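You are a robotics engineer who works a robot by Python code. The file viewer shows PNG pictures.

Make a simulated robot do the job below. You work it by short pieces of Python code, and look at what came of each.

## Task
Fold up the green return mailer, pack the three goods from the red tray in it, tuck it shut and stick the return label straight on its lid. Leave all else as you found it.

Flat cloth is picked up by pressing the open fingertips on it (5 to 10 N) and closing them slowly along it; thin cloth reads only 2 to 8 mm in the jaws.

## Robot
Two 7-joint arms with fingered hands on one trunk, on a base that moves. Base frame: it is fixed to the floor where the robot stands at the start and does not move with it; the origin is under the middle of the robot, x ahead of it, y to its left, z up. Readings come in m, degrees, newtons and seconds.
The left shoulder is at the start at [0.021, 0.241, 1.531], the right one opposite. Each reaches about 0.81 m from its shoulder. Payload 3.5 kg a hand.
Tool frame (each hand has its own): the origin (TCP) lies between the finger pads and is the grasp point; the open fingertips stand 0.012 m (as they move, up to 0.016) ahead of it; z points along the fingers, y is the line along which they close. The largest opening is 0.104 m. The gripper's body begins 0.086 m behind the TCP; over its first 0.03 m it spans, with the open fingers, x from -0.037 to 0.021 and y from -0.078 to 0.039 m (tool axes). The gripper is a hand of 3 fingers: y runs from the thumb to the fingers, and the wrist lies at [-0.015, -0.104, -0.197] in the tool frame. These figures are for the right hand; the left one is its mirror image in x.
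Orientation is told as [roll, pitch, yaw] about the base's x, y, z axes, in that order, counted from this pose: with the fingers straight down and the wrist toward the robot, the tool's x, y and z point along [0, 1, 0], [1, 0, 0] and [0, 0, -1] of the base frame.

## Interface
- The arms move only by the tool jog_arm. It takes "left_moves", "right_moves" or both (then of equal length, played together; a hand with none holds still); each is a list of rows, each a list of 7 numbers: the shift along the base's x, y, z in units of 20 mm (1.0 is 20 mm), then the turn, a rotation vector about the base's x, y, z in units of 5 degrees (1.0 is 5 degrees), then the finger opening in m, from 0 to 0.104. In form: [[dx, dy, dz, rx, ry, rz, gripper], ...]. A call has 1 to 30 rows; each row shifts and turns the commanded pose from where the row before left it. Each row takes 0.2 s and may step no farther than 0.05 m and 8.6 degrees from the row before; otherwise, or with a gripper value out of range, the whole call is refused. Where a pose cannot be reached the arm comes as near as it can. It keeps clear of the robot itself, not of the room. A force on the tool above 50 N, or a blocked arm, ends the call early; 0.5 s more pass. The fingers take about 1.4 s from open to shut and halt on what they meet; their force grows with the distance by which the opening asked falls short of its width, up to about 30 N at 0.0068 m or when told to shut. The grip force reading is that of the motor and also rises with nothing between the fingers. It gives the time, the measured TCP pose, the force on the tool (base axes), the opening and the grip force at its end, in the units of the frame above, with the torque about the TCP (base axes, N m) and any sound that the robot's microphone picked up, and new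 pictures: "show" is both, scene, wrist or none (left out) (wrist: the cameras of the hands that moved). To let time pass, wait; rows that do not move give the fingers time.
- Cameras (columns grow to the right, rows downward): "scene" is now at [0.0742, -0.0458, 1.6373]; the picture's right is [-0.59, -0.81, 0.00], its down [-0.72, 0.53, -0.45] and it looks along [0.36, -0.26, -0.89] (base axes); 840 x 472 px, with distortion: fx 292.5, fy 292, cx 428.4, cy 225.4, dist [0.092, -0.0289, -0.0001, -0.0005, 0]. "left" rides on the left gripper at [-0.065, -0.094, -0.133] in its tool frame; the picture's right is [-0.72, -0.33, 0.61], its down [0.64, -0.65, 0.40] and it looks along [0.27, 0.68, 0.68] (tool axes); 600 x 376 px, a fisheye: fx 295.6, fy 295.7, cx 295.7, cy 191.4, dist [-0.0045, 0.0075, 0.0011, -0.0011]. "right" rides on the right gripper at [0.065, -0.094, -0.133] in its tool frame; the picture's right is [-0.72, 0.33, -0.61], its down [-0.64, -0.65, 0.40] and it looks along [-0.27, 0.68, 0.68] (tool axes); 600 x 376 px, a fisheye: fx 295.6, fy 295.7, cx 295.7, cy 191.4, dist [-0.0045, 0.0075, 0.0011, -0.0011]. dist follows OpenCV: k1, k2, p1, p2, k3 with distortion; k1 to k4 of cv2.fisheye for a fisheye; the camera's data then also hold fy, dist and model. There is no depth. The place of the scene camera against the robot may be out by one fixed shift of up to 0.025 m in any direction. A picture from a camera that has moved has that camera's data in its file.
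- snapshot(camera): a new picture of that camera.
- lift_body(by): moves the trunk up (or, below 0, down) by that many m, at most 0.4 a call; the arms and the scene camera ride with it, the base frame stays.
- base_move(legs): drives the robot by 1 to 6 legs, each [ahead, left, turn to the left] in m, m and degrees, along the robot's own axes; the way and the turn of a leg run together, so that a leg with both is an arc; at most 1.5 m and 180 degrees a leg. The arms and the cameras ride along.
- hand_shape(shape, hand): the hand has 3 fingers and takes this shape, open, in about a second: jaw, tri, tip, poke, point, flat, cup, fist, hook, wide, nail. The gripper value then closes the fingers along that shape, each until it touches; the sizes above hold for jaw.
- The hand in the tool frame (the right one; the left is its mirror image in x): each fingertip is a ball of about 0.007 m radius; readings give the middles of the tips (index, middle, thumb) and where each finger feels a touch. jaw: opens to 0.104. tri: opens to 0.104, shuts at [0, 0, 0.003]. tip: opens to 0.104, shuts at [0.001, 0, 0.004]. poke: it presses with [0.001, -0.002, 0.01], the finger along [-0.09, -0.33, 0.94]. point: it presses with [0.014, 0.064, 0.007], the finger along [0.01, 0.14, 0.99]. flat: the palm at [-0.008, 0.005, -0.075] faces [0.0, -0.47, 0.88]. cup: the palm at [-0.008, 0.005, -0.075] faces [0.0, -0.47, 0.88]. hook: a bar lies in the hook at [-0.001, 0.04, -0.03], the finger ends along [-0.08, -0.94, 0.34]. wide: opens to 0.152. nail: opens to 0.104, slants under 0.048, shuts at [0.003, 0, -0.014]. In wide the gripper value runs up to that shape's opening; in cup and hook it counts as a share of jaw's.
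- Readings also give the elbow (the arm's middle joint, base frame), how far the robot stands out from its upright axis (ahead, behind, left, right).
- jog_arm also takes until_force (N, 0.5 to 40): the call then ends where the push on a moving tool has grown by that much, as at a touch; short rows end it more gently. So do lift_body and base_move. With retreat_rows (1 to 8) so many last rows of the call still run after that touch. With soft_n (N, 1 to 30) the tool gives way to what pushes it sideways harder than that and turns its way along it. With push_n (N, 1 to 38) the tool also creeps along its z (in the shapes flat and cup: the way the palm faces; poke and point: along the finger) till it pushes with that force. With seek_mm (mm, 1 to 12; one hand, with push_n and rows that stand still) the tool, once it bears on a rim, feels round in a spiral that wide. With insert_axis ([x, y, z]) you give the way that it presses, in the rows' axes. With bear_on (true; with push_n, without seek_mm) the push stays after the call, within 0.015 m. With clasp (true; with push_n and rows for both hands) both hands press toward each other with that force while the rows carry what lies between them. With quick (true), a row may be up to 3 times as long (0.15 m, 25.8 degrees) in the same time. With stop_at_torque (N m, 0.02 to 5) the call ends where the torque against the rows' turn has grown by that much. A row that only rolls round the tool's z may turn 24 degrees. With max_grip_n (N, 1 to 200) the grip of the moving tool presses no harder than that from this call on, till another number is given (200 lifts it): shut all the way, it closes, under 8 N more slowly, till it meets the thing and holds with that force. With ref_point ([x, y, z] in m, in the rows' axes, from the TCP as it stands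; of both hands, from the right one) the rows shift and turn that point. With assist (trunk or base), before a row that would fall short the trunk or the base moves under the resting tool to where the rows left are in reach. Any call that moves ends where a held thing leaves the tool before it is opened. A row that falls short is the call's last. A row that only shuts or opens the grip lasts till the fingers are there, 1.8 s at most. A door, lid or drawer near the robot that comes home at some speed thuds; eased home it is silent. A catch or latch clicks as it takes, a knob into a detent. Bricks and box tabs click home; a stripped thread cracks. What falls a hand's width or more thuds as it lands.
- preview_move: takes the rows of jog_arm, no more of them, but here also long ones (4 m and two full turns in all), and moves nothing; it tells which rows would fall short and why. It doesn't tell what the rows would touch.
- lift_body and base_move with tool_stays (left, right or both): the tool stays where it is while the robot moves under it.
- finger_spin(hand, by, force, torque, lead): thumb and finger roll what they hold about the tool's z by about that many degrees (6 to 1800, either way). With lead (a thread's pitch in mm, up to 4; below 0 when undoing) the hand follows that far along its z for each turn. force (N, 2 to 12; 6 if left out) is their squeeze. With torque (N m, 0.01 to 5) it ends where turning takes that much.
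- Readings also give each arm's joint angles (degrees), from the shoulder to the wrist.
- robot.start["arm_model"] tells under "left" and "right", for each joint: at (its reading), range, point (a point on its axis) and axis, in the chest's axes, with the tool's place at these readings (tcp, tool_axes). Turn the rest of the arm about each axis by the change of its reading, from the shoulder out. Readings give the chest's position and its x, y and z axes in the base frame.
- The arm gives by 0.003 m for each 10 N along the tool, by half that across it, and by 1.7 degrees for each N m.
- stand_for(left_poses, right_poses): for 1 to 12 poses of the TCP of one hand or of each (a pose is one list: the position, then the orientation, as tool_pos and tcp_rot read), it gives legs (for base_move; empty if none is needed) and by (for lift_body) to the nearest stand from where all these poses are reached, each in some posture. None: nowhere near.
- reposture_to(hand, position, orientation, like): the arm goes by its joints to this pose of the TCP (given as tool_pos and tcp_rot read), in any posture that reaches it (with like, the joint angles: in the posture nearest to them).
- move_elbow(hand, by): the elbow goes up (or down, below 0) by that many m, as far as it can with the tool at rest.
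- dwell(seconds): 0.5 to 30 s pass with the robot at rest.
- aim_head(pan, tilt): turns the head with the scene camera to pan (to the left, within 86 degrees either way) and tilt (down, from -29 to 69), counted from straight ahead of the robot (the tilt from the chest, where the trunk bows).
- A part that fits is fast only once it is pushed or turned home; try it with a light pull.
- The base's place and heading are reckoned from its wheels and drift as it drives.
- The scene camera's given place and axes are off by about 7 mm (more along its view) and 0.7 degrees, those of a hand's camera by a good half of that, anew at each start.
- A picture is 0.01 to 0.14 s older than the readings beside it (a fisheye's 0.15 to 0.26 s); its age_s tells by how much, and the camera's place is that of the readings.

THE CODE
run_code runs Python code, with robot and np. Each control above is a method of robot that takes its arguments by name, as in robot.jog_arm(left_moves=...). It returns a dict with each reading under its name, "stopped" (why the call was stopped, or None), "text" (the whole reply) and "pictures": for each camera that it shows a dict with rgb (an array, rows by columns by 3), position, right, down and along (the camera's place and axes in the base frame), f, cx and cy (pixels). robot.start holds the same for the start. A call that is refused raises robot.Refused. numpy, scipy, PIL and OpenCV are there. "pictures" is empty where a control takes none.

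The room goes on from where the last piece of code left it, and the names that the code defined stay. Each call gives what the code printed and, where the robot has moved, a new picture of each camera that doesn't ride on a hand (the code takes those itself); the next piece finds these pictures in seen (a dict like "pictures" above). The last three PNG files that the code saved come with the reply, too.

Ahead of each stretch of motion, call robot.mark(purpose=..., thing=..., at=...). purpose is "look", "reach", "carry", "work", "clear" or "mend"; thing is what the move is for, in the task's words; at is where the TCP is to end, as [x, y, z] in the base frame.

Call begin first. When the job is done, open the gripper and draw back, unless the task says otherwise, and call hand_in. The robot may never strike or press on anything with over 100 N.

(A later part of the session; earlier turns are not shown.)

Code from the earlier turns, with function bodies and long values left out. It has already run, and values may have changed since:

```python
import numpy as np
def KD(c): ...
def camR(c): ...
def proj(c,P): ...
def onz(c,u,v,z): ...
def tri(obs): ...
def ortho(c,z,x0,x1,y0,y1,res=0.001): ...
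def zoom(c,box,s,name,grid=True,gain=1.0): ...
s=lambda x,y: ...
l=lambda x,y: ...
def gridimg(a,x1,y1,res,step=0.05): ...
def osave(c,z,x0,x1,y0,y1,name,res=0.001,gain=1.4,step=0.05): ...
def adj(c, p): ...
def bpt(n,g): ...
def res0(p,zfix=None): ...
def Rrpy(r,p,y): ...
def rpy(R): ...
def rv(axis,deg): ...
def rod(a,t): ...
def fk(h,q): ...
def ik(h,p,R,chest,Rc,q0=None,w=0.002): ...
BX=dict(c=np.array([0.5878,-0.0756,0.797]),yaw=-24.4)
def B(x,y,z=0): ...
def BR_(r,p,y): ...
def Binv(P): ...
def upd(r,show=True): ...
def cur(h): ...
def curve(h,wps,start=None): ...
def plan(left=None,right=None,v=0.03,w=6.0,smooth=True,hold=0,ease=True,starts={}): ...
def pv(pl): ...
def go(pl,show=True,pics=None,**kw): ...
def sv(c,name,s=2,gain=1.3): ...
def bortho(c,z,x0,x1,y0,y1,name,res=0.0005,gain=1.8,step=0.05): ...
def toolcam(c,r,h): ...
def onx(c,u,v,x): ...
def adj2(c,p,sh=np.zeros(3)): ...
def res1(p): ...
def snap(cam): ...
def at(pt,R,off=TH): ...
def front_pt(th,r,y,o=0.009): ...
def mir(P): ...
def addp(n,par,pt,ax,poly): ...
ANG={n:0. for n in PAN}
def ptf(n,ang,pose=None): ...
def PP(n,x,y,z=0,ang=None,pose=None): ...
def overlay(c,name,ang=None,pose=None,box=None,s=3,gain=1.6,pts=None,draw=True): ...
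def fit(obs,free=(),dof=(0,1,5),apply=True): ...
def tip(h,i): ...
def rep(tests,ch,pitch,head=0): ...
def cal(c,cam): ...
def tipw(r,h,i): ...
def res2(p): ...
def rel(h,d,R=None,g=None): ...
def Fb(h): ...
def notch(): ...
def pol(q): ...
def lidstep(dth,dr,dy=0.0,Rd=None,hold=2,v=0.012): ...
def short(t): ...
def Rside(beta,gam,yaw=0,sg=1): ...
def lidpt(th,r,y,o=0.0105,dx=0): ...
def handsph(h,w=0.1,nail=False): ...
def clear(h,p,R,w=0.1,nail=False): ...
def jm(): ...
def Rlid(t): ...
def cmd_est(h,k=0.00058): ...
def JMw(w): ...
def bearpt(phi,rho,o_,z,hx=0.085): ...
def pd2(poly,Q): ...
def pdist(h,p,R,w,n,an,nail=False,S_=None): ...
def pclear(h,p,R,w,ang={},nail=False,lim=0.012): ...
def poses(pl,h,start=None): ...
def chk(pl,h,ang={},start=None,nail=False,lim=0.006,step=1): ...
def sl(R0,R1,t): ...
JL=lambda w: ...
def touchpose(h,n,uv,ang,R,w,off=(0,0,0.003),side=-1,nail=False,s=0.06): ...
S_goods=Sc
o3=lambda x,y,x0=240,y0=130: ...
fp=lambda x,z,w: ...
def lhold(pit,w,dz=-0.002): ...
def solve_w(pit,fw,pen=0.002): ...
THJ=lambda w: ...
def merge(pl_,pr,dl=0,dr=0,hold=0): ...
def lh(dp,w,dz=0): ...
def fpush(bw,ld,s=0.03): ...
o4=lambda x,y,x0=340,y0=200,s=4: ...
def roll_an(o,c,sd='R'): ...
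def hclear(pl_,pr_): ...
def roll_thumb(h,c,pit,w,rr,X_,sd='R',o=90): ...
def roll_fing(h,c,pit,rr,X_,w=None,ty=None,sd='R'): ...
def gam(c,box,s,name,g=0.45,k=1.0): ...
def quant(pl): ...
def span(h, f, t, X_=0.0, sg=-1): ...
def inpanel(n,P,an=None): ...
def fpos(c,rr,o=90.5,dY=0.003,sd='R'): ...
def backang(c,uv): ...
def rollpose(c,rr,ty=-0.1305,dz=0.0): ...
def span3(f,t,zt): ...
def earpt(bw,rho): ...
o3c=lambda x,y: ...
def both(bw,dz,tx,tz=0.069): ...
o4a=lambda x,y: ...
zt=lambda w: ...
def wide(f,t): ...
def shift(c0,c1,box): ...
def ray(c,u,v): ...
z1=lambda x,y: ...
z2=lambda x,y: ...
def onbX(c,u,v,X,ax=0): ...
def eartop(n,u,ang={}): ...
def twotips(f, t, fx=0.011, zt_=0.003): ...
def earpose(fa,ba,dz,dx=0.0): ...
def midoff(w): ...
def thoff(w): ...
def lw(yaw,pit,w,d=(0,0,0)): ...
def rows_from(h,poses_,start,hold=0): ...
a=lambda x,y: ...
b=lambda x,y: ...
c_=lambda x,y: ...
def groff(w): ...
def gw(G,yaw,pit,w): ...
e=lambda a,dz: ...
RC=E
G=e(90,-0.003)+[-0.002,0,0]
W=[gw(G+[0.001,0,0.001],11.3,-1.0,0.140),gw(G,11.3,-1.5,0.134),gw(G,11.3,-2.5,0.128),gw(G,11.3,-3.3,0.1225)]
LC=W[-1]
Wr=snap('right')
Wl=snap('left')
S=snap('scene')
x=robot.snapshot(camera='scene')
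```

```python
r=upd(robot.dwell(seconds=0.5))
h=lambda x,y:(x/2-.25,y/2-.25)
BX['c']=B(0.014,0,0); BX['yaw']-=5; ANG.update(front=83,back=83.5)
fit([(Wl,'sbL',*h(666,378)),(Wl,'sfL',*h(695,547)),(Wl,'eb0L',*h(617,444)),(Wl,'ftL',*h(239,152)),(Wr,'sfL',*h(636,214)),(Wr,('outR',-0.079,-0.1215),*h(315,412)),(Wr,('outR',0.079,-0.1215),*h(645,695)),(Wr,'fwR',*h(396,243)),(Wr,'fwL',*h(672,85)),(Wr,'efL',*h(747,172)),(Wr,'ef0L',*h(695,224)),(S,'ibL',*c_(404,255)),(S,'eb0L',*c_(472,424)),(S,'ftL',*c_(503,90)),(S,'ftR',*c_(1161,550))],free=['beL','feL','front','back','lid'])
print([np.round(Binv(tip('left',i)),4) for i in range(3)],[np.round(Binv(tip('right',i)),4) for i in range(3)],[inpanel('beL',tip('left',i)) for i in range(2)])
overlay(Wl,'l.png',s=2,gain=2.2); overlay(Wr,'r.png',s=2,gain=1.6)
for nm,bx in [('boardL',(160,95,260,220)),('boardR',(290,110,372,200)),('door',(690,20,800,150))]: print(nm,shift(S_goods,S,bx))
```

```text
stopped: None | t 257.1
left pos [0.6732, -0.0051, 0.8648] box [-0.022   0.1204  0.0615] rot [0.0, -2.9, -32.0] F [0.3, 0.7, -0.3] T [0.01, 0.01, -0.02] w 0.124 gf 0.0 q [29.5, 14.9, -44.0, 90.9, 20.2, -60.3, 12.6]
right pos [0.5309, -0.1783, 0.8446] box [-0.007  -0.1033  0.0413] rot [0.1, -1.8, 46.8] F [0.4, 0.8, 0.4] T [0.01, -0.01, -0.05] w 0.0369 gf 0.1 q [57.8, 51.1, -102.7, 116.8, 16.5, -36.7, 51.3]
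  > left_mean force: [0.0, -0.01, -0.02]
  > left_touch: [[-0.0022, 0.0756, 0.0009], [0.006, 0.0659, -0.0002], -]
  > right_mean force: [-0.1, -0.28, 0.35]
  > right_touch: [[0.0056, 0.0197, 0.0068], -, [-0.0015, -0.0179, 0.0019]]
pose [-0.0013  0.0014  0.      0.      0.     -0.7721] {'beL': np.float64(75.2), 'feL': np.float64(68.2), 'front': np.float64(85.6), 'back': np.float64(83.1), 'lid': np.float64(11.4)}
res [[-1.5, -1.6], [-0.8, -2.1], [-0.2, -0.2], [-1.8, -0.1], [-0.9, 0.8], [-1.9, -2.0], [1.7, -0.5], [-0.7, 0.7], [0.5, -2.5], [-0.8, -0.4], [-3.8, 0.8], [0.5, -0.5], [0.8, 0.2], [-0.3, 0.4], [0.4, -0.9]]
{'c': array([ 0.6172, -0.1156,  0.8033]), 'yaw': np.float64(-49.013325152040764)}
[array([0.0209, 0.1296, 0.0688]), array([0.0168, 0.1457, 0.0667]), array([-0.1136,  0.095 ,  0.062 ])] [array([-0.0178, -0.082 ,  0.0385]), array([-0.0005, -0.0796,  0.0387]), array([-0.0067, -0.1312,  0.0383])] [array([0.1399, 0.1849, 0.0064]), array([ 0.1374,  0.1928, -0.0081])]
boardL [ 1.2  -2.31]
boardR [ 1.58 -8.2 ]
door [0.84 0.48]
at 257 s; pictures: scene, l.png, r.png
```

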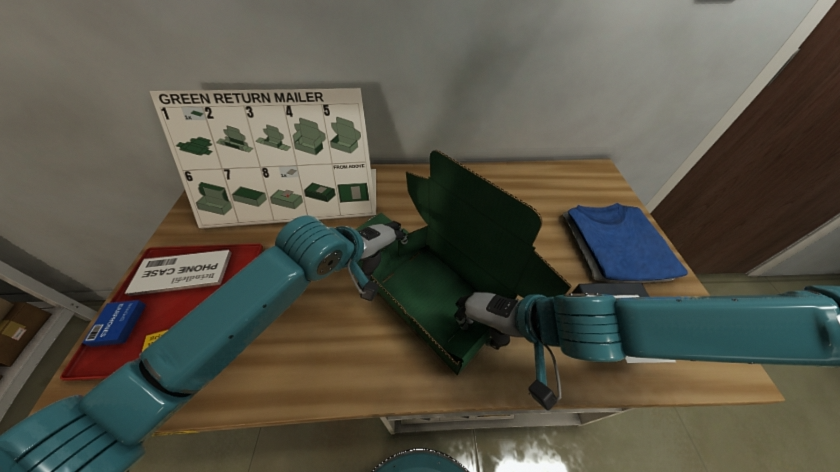

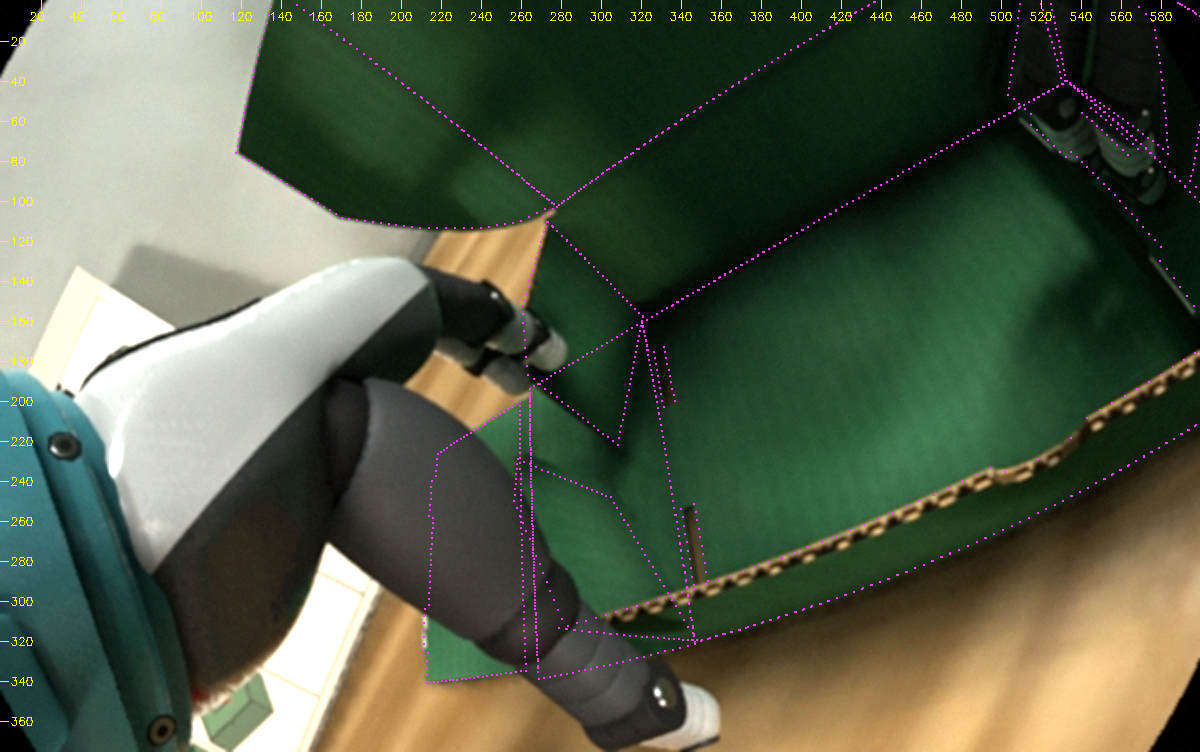

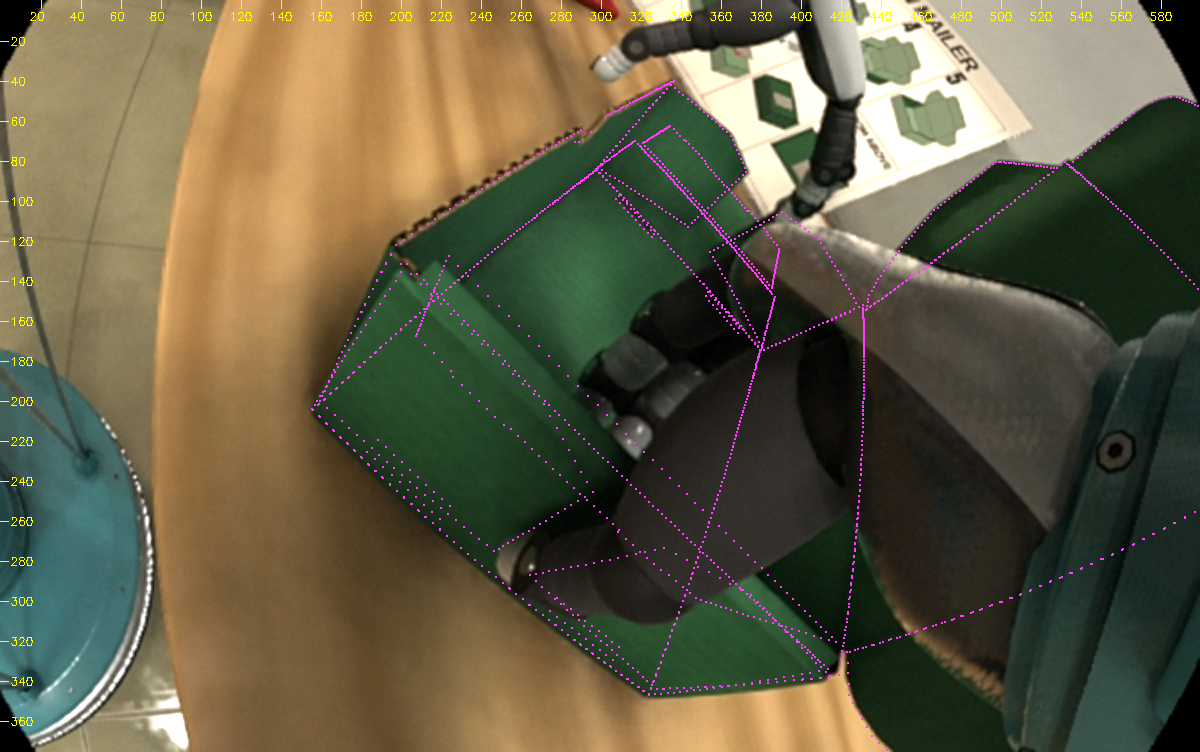

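```python
e=lambda a,dz:eartop('beL',0.035,{'back':a})+[0,0,dz]
print(e(83.1,0),e(90,0),Binv(LC[0]+LC[1]@groff(0.1225)),rpy(LC[1])[2]-BX['yaw'])
W=[gw((0.018,0.138,0.073),16.5,-3.5,0.1225),gw((0.021,0.138,0.082),15,-3.5,0.128),gw((0.031,0.135,0.087),13,-3,0.135),gw((0.043,0.132,0.088),11,-2,0.141),gw(e(83.1,0.011),9.5,-1,0.146),gw(e(83.1,0.006),9,-0.5,0.146),
   gw(e(83.3,0.003),9,-0.3,0.146),gw(e(85.5,0.0005),9,-0.5,0.146),gw(e(88,-0.001),9,-0.8,0.146),gw(e(90,-0.002),9,-1.0,0.146)]
for p,R,w in W: print(np.round(Binv(p),4),np.round(Binv(p+R@thoff(w)),4))
pl=rows_from('left',W,LC,hold=1); pv(pl)
robot.mark(purpose='mend',thing='back left ear of the green mailer',at=list(map(float,W[-1][0])))
r=go(pl); LC=W[-1]
print(Fb('left'),Fb('right'),[np.round(Binv(tip('left',i)),4) for i in range(3)],[np.round(Binv(tip('right',i)),4) for i in range(3)])
Wr=snap('right'); Wl=snap('left'); S=snap('scene'); ANG.update(front=84,back=88)
overlay(Wr,'r.png',s=2,gain=1.6); overlay(Wl,'l.png',s=2,gain=2.2)
```

```text
[0.0538 0.1291 0.0748] [0.045  0.1291 0.0713] [0.0178 0.136  0.0683] 17.07211097225155
[-0.0474  0.116   0.0655] [-0.113   0.0966  0.0659]
[-0.0475  0.1171  0.0726] [-0.1163  0.0986  0.0746]
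[-0.0415  0.1157  0.0759] [-0.1145  0.0989  0.0804]
[-0.0332  0.1146  0.0763] [-0.1096  0.0998  0.0839]
[-0.0255  0.1133  0.0734] [-0.1046  0.1001  0.0843]
[-0.0257  0.114   0.0691] [-0.1048  0.1015  0.0807]
[-0.026   0.114   0.0663] [-0.1051  0.1015  0.0782]
[-0.0288  0.114   0.0625] [-0.108   0.1015  0.0741]
[-0.032   0.114   0.0593] [-0.1111  0.1015  0.0705]
[-0.0344  0.114   0.0569] [-0.1137  0.1015  0.0678]
11 rows: every row is in reach
left fingertips at the last pose, as now bent (base frame): [[0.73, -0.064, 0.865], [0.742, -0.051, 0.864], [0.629, 0.03, 0.864]]
stopped: stopped in row 1 (left hand): the held thing left the tool; the commanded pose is now the measured one | t 257.8
left pos [0.6719, -0.006, 0.8662] box [-0.0469  0.1132  0.0629] rot [-0.1, -3.1, -32.0] F [-0.3, 1.8, 0.9] T [-0.05, -0.1, 0.03] w 0.1234 gf 0.1 q [29.5, 14.9, -43.9, 91.2, 20.1, -60.4, 12.6]
right pos [0.5307, -0.1784, 0.8447] box [-0.0093 -0.1065  0.0414] rot [0.2, -1.6, 46.8] F [0.4, -0.4, 0.0] T [0.0, -0.02, -0.01] w 0.0366 gf 0.0 q [57.8, 51.1, -102.7, 116.8, 16.5, -36.7, 51.3]
  > left_touch: [[-0.002, 0.0744, 0.0013], [0.0057, 0.0677, 0.0027], -]
  > right_touch: [[0.0058, 0.0197, 0.0073], -, [-0.0013, -0.0185, 0.0028]]
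  > left joints allow a turn about the tool's z of: [100.0, -60.0]
  > stopped in row 1 (left hand): the held thing left the tool; the commanded pose is now the measured one
[-1.5555  0.9541  0.9   ] [0.5643 0.0396 0.    ] [array([0.02  , 0.1281, 0.0689]), array([0.0153, 0.1431, 0.0665]), array([-0.1138,  0.0934,  0.0631])] [array([-0.0178, -0.0822,  0.0385]), array([-0.0006, -0.0799,  0.0387]), array([-0.0064, -0.1309,  0.0373])]
at 258 s; pictures: scene, r.png, l.png
```

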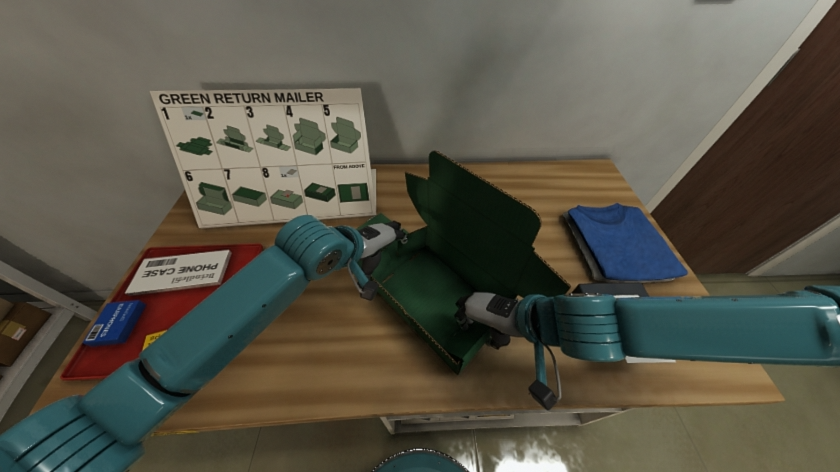

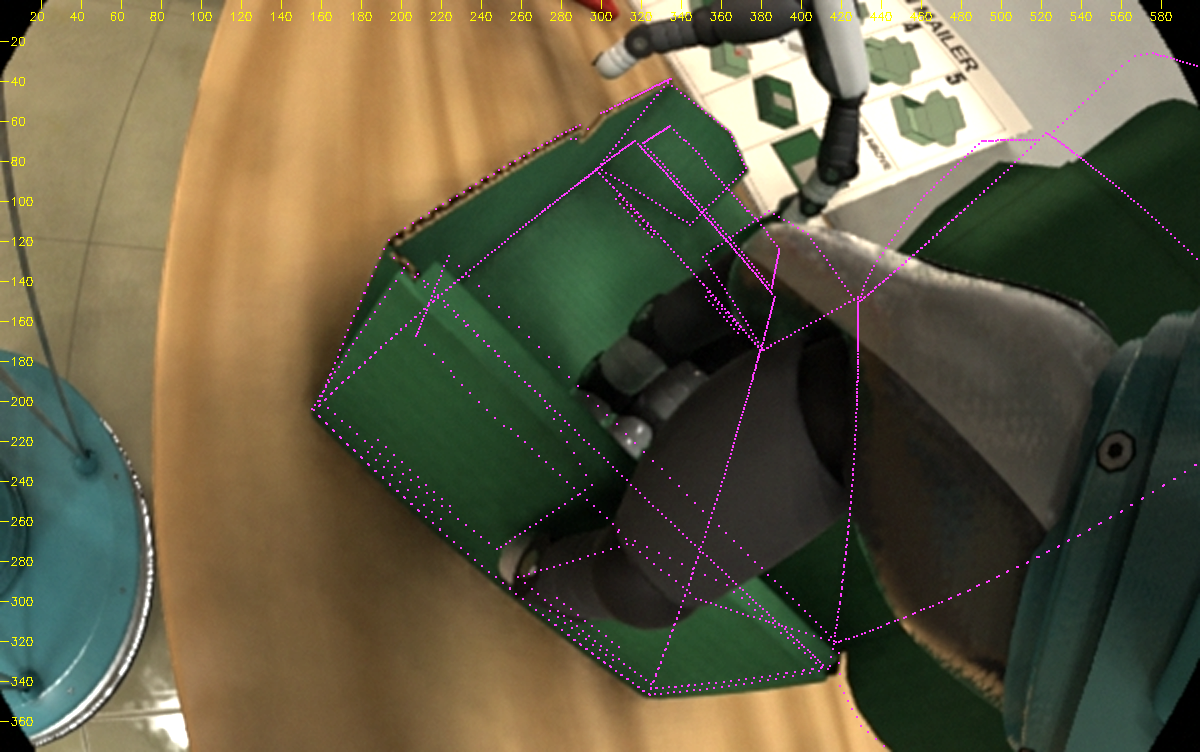

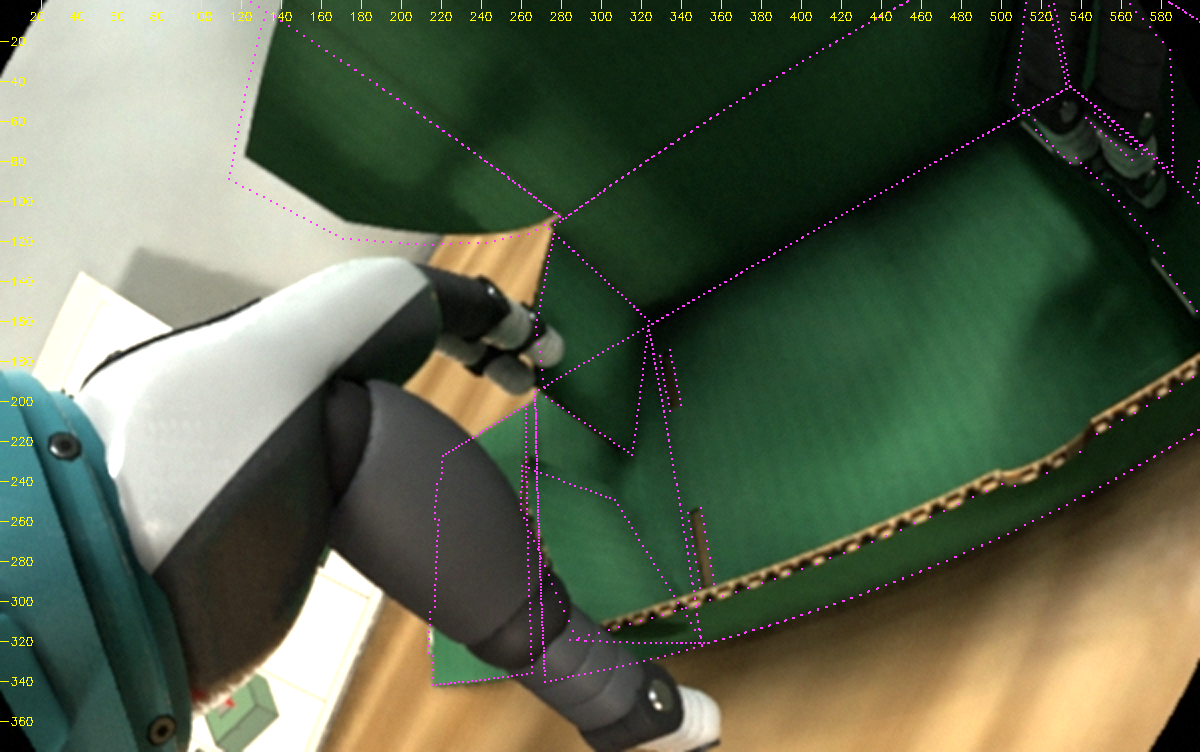

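```python
p,R=cur('left'); LC=(p,R,0.1225)
W[0]=gw((0.018,0.138,0.074),16.5,-3.5,0.126); W[1]=gw((0.021,0.138,0.083),15,-3.5,0.130)
pl=rows_from('left',W,LC,hold=1)
r=go(pl); LC=W[-1]
print(Fb('left'),Fb('right'),[np.round(Binv(tip('left',i)),4) for i in range(3)],[np.round(Binv(tip('right',i)),4) for i in range(3)])
Wr=snap('right'); Wl=snap('left'); S=snap('scene'); ANG.update(front=85.5,back=88)
overlay(Wr,'r.png',s=2,gain=1.6); overlay(Wl,'l.png',s=2,gain=2.2)
```

```text
stopped: None | t 260.5
left pos [0.6813, -0.015, 0.8622] box [-0.0339  0.1144  0.0589] rot [0.0, -2.1, -40.2] F [-1.3, 0.5, 6.8] T [-0.43, -0.48, 0.03] w 0.147 gf 0.1 q [34.0, 14.3, -45.9, 84.9, 29.0, -57.8, 2.7]
right pos [0.5305, -0.1783, 0.8446] box [-0.0095 -0.1066  0.0413] rot [0.1, -1.8, 46.9] F [0.4, -0.4, 0.5] T [-0.02, -0.02, -0.01] w 0.0372 gf 0.1 q [57.8, 51.0, -102.7, 116.7, 16.5, -36.7, 51.3]
  > left_touch: [[-0.0025, 0.0872, -0.0087], [0.0059, 0.0783, -0.0087], -]
  > right_touch: [[0.0057, 0.0204, 0.0071], [-0.0107, 0.0192, 0.0078], [-0.0003, -0.0183, 0.0025]]
  > left joints allow a turn about the tool's z of: [70.0, -70.0]
[-1.2301 -0.6534  6.8   ] [0.5643 0.0396 0.5   ] [array([0.0465, 0.1211, 0.0746]), array([0.0422, 0.1388, 0.0723]), array([-0.1142,  0.1021,  0.0686])] [array([-0.0184, -0.0817,  0.0398]), array([-0.0008, -0.0799,  0.0387]), array([-0.007 , -0.1311,  0.0382])]
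at 261 s; pictures: scene, r.png, l.png
```

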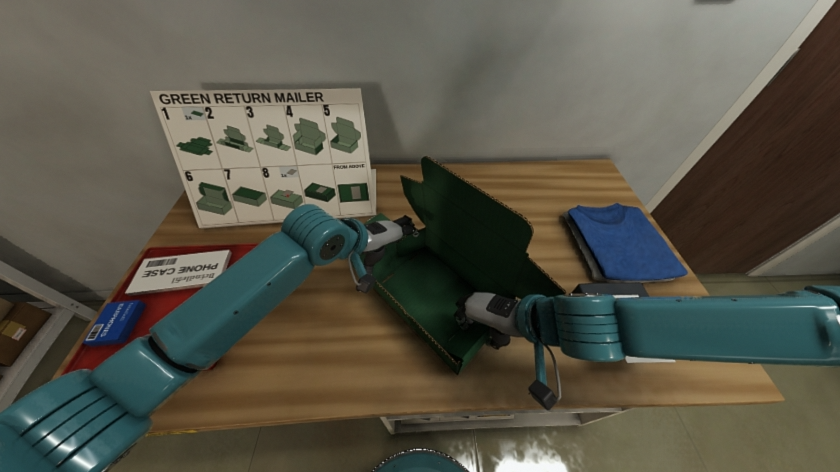

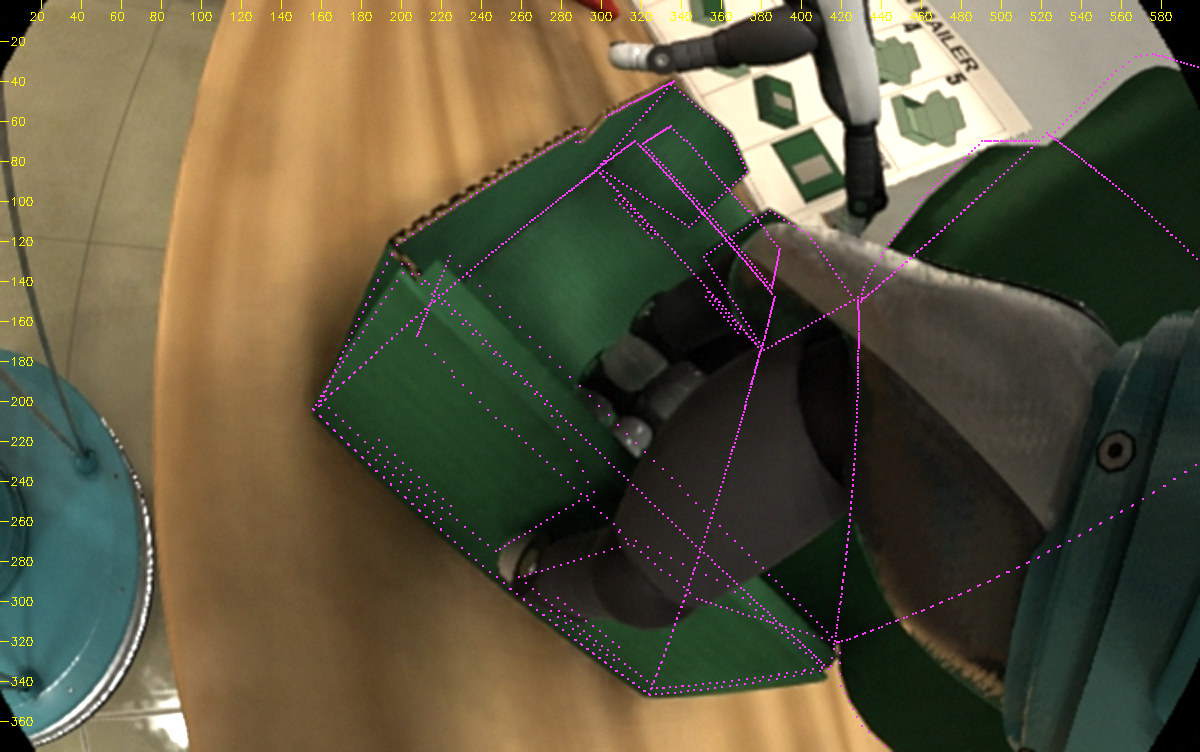

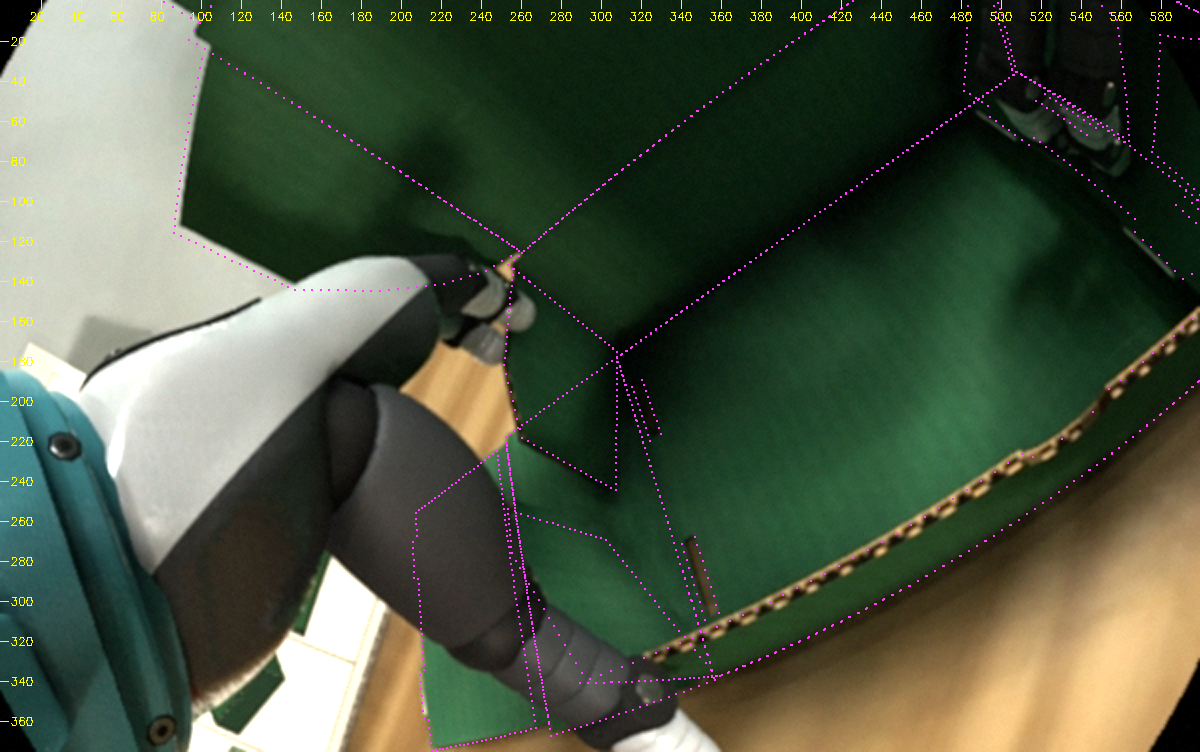

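```python
G=e(90,-0.002)+[-0.0015,0,0]
W=[gw(G+[0.001,0,0],9,-0.9,0.142),gw(G,9,-1.0,0.138),gw(G,9,-1.4,0.134),gw(G,9,-2.0,0.130),gw(G,9,-2.6,0.126),gw(G,9,-3.0,0.1225)]
robot.mark(purpose='mend',thing='front wall of the green mailer',at=list(map(float,W[-1][0])))
r=go(rows_from('left',W,LC,hold=2),max_grip_n=3); LC=W[-1]
print(Fb('left'),Fb('right'),[np.round(Binv(tip('left',i)),4) for i in range(3)],[np.round(Binv(tip('right',i)),4) for i in range(3)])
Wr=snap('right'); Wl=snap('left'); S=snap('scene'); ANG.update(front=90,back=90)
overlay(Wr,'r.png',s=2,gain=1.6); overlay(Wl,'l.png',s=2,gain=2.2)
```

```text
stopped: None | t 262.4
left pos [0.69, -0.0198, 0.8669] box [-0.0246  0.1178  0.0636] rot [0.1, -3.1, -40.2] F [-1.5, 0.7, 2.8] T [-0.08, -0.1, 0.01] w 0.1435 gf 2.9 q [34.9, 13.5, -45.7, 83.3, 29.4, -56.7, 2.0]
right pos [0.5308, -0.1783, 0.8448] box [-0.0093 -0.1063  0.0415] rot [0.2, -1.6, 46.8] F [0.5, 0.3, 0.2] T [0.0, 0.02, -0.02] w 0.0361 gf 0.1 q [57.8, 51.0, -102.7, 116.8, 16.5, -36.7, 51.3]
  > left_mean force: [-0.87, 0.67, 1.96]
  > left_touch: [[-0.0034, 0.0835, -0.0067], [0.0063, 0.074, -0.0064], [-0.0001, -0.0631, -0.0159]]
  > right_mean force: [0.36, 0.21, 0.47]
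  > right_touch: [[0.0061, 0.0196, 0.0068], -, [-0.0009, -0.0181, 0.0033]]
  > left joints allow a turn about the tool's z of: [70.0, -60.0]
[-1.0764 -0.2173  1.96  ] [0.0776 0.4095 0.47  ] [array([0.053 , 0.1242, 0.0778]), array([0.0494, 0.1397, 0.0763]), array([-0.1026,  0.1055,  0.0691])] [array([-0.0174, -0.0823,  0.0384]), array([-0.0006, -0.0797,  0.0388]), array([-0.0068, -0.1309,  0.0375])]
at 262 s; pictures: scene, r.png, l.png
```

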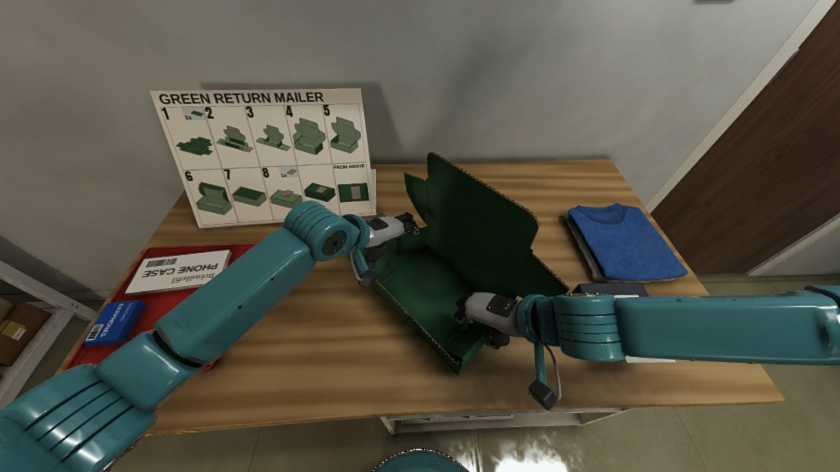

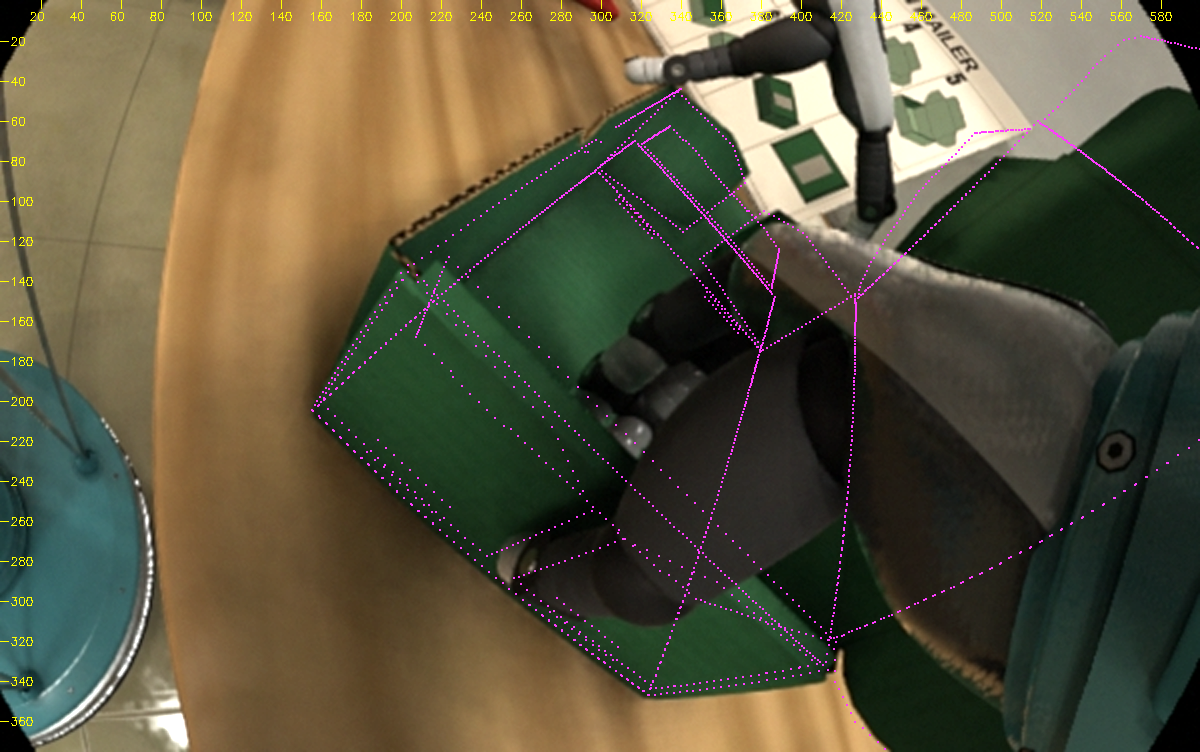

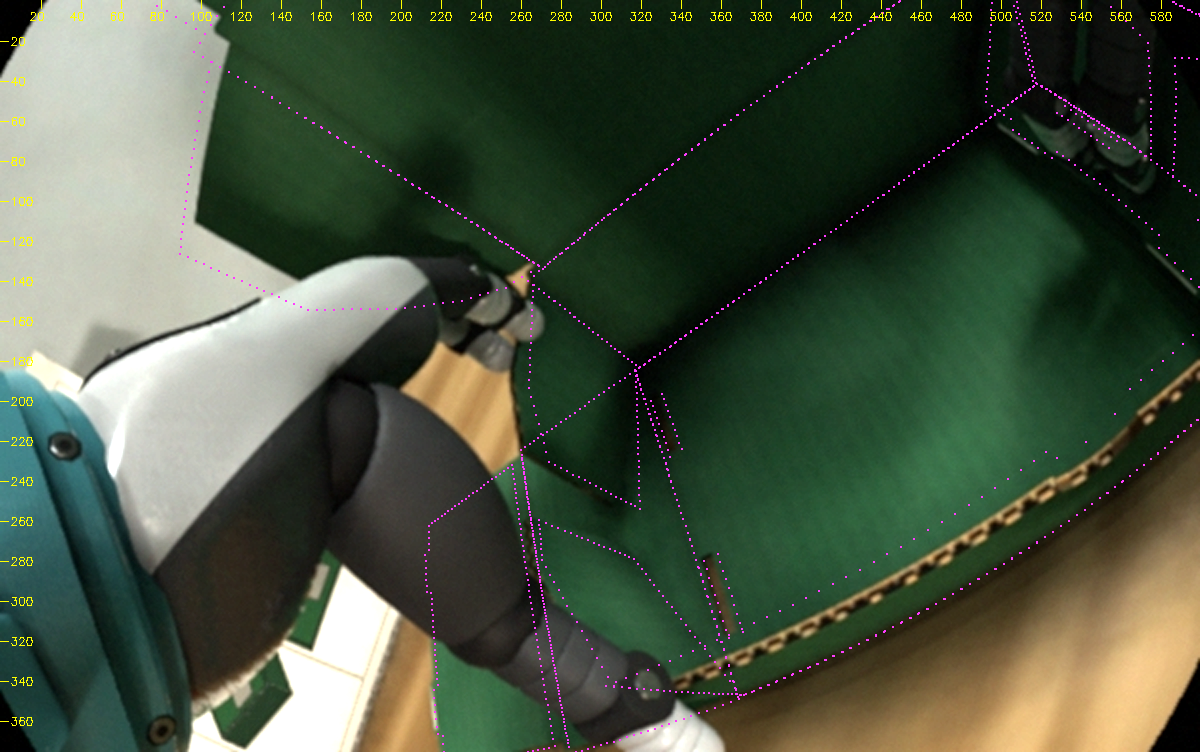

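```python
G=e(90,-0.003)+[-0.001,0,0]
W=[gw(e(86.5,0.0),9,-1.6,0.144),gw(G+[0.001,0,0.0005],9,-0.9,0.144),gw(G,9,-0.9,0.139),gw(G,9,-1.4,0.134),gw(G,9,-2.3,0.128),gw(G,9,-3.0,0.1235)]
r=go(rows_from('left',W,LC,hold=2),max_grip_n=8); LC=W[-1]
print(Fb('left'),Fb('right'),[np.round(Binv(tip('left',i)),4) for i in range(3)],[np.round(Binv(tip('right',i)),4) for i in range(3)])
Wr=snap('right'); Wl=snap('left'); S=snap('scene'); ANG.update(front=90,back=90)
overlay(Wr,'r.png',s=2,gain=1.6); overlay(Wl,'l.png',s=2,gain=2.2)
```

```text
stopped: None | t 264.5
left pos [0.6901, -0.0214, 0.8659] box [-0.0233  0.1168  0.0626] rot [0.0, -3.4, -40.1] F [-1.7, 2.5, 4.9] T [-0.32, -0.37, 0.05] w 0.1354 gf 5.0 q [34.8, 13.4, -45.6, 83.3, 29.5, -56.4, 1.9]
right pos [0.5304, -0.1781, 0.8451] box [-0.0098 -0.1065  0.0418] rot [0.1, -1.8, 46.9] F [0.5, 0.5, 1.4] T [0.04, 0.0, 0.01] w 0.0344 gf 0.1 q [57.8, 51.1, -102.7, 116.8, 16.5, -36.7, 51.3]
  > left_mean force: [-1.4, 1.82, 4.84]
  > left_touch: [[-0.0031, 0.0824, -0.0044], [0.006, 0.0715, -0.0038], [0.0001, -0.0615, -0.0148]]
  > right_mean force: [0.03, 0.22, 0.77]
  > right_touch: [[0.0053, 0.0194, 0.0077], -, [-0.0005, -0.0183, 0.0028]]
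  > left joints allow a turn about the tool's z of: [70.0, -60.0]
[-2.2921  0.1369  4.84  ] [-0.1464  0.1669  0.77  ] [array([0.0507, 0.1223, 0.0767]), array([0.0474, 0.1402, 0.0726]), array([-0.0933,  0.1062,  0.0655])] [array([-0.017 , -0.082 ,  0.0383]), array([-0.0011, -0.0799,  0.0392]), array([-0.0071, -0.131 ,  0.0377])]
at 264 s; pictures: scene, r.png, l.png
```

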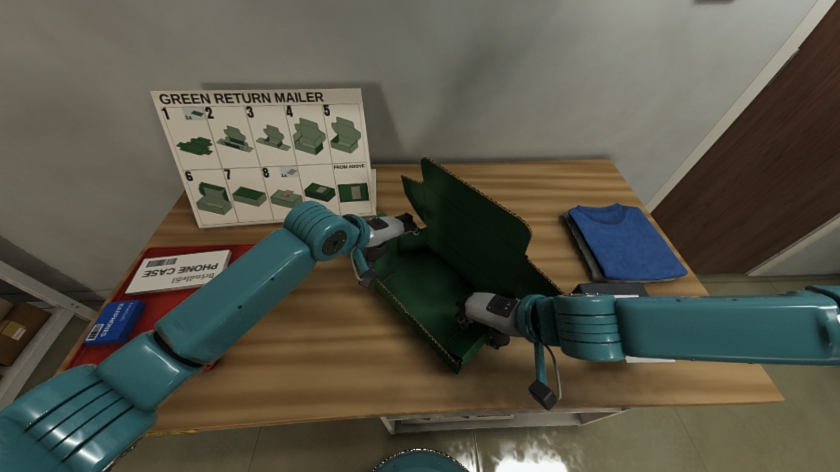

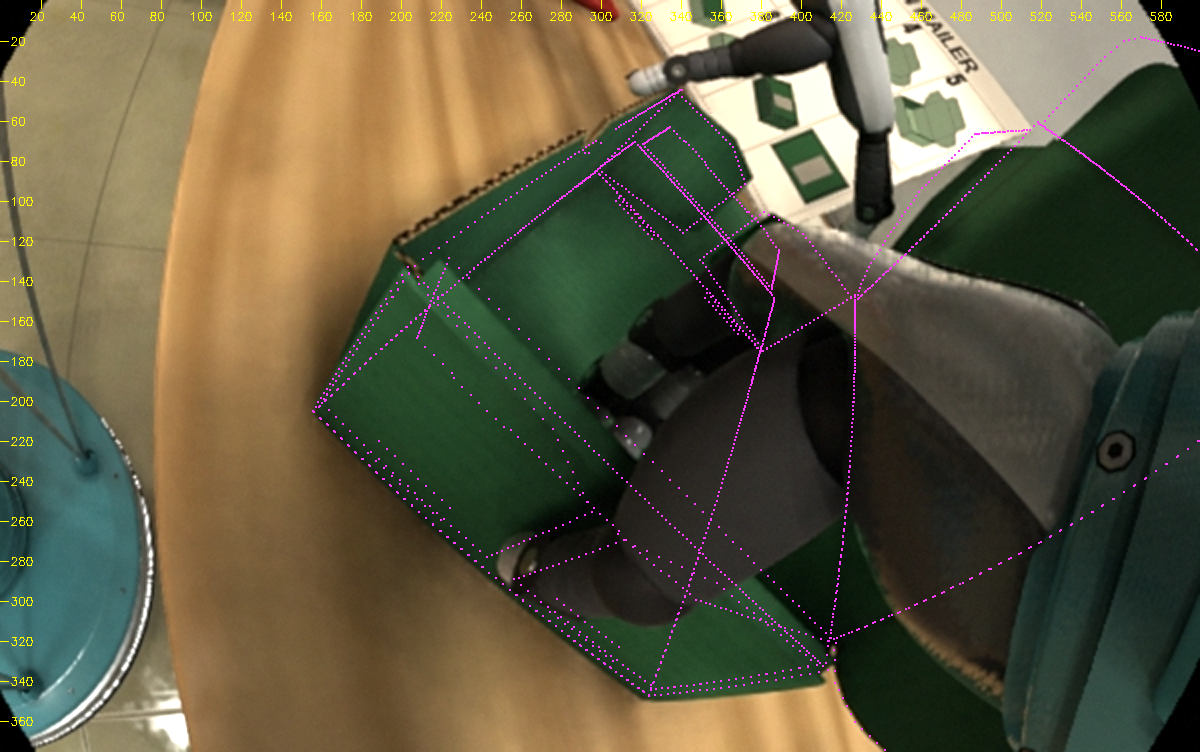

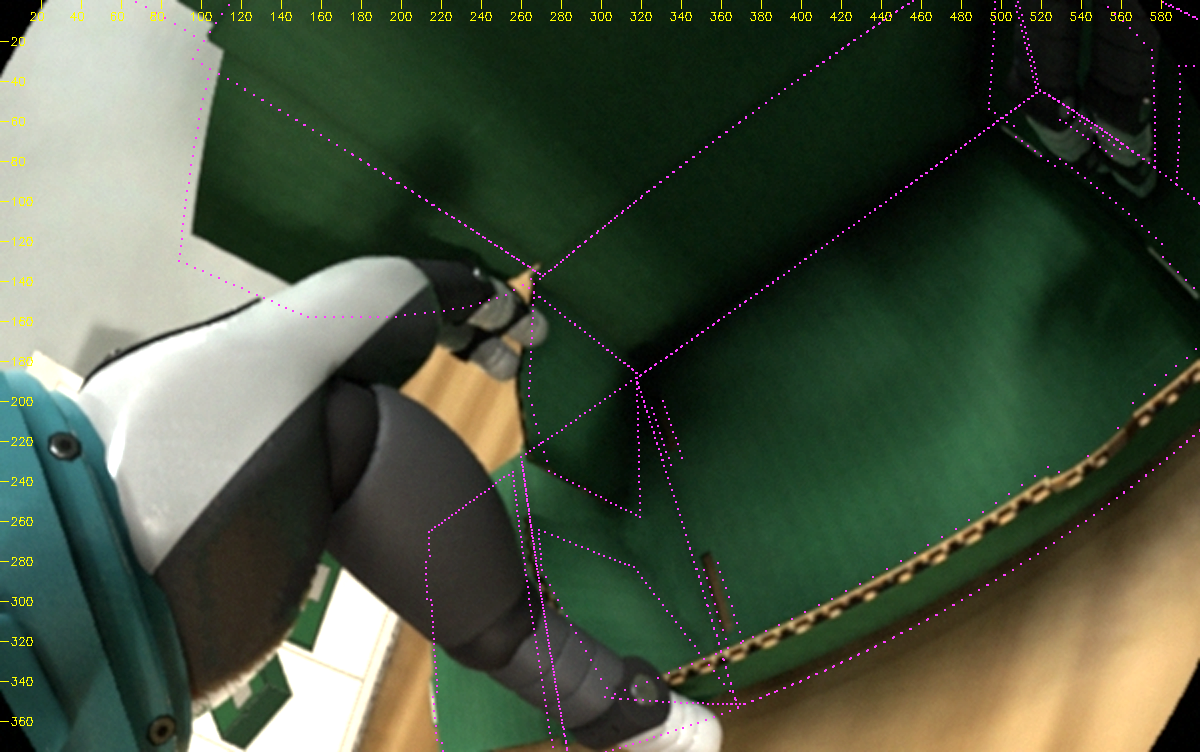

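```python
BX['c']=B(0.002,0,0); BX['yaw']-=0.6
print([np.round(Binv(tip('right',i)),4) for i in range(3)])
X0=-0.005
wp=[span('right',(-0.077,0.0385),(-0.1255,0.039),X0),span('right',fpos(161,0.054),(-0.1255,0.035),X0),span('right',fpos(170,0.053),(-0.126,0.031),X0),span('right',fpos(178,0.052),(-0.127,0.028),X0)]
for p,R,w in wp: print(np.round(Binv(p),4),np.round(rpy(R),1),w)
pl=quant(plan(right=wp,v=0.003,w=2.5,hold=2,starts={'right':RC})); print(np.round(pl['right_moves'],3))
robot.mark(purpose='work',thing='right inner side wall of the green mailer',at=list(map(float,wp[-1][0])))
r=go(pl); RC=wp[-1]
print(Fb('left'),Fb('right'),[np.round(Binv(tip('left',i)),4) for i in range(3)],[np.round(Binv(tip('right',i)),4) for i in range(3)])
Wr=snap('right'); Wl=snap('left'); S=snap('scene'); ANG.update(front=86,back=88,topR=70,inR=102)
overlay(Wr,'r.png',s=2,gain=1.6,draw=False); overlay(Wl,'l.png',s=2,gain=2.2,draw=False)
```

```text
[array([-0.0182, -0.0822,  0.0383]), array([-0.0022, -0.0799,  0.0392]), array([-0.0077, -0.1311,  0.0377])]
[-0.0078 -0.1013  0.0416] [-0.  -1.4 40.4] 0.034502577251111104
[-0.0078 -0.1047  0.0356] [ 0.   3.9 40.4] 0.027475052224377246
[-0.0078 -0.109   0.032 ] [ 0.   3.3 40.4] 0.01996385771564562
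[-0.0078 -0.1132  0.0298] [ 0.   1.  40.4] 0.01361942392598812
[[ 0.069  0.018  0.017 -0.012  0.013 -0.23   0.037]
 [ 0.102  0.018  0.017 -0.024  0.026 -0.46   0.037]
 [ 0.047  0.004  0.004 -0.024  0.026 -0.46   0.032]
 [-0.015 -0.014 -0.047 -0.211  0.244 -0.124  0.032]
 [-0.059 -0.051 -0.149 -0.278  0.326  0.     0.027]
 [-0.068 -0.058 -0.128 -0.201  0.236 -0.     0.027]
 [-0.08  -0.068 -0.092  0.043 -0.051  0.     0.023]
 [-0.087 -0.074 -0.079  0.073 -0.086 -0.     0.019]
 [-0.092 -0.078 -0.067  0.17  -0.199  0.     0.014]
 [-0.048 -0.041 -0.029  0.085 -0.1   -0.     0.014]
 [ 0.     0.     0.     0.     0.     0.     0.014]
 [ 0.     0.     0.     0.     0.     0.     0.014]]
stopped: stopped in row 12 (left hand): the held thing left the tool; the commanded pose is now the measured one | t 267.3
left pos [0.6895, -0.0212, 0.8632] box [-0.0271  0.1162  0.0599] rot [0.1, -2.8, -40.0] F [0.0, 0.5, -0.7] T [0.0, -0.05, -0.02] w 0.1246 gf 0.2 q [35.0, 13.2, -45.8, 82.7, 29.4, -56.9, 1.9]
right pos [0.529, -0.1826, 0.8389] box [-0.0081 -0.1106  0.0356] rot [0.1, 0.6, 40.5] F [1.1, 1.0, 2.8] T [0.04, -0.02, 0.0] w 0.0136 gf 20.6 q [54.7, 50.2, -99.9, 117.4, 15.2, -43.3, 55.8]
  > left_mean force: [0.35, -0.02, -0.09]
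  > right_mean force: [1.95, 2.23, 7.75]
  > right_touch: [[0.0054, 0.0064, 0.0028], [-0.0109, 0.0067, 0.002], [-0.001, -0.0021, 0.0011]]
  > right joints allow a turn about the tool's z of: [90.0, -40.0]
  > stopped in row 12 (left hand): the held thing left the tool; the commanded pose is now the measured one
[ 0.242   0.2536 -0.09  ] [-0.4351  2.9302  7.75  ] [array([0.0414, 0.1217, 0.0667]), array([0.0388, 0.1385, 0.0654]), array([-0.0958,  0.1047,  0.0605])] [array([-0.0137, -0.099 ,  0.0331]), array([ 0.0024, -0.0978,  0.0335]), array([-0.0089, -0.1174,  0.0366])]
at 267 s; pictures: scene, r.png, l.png
```

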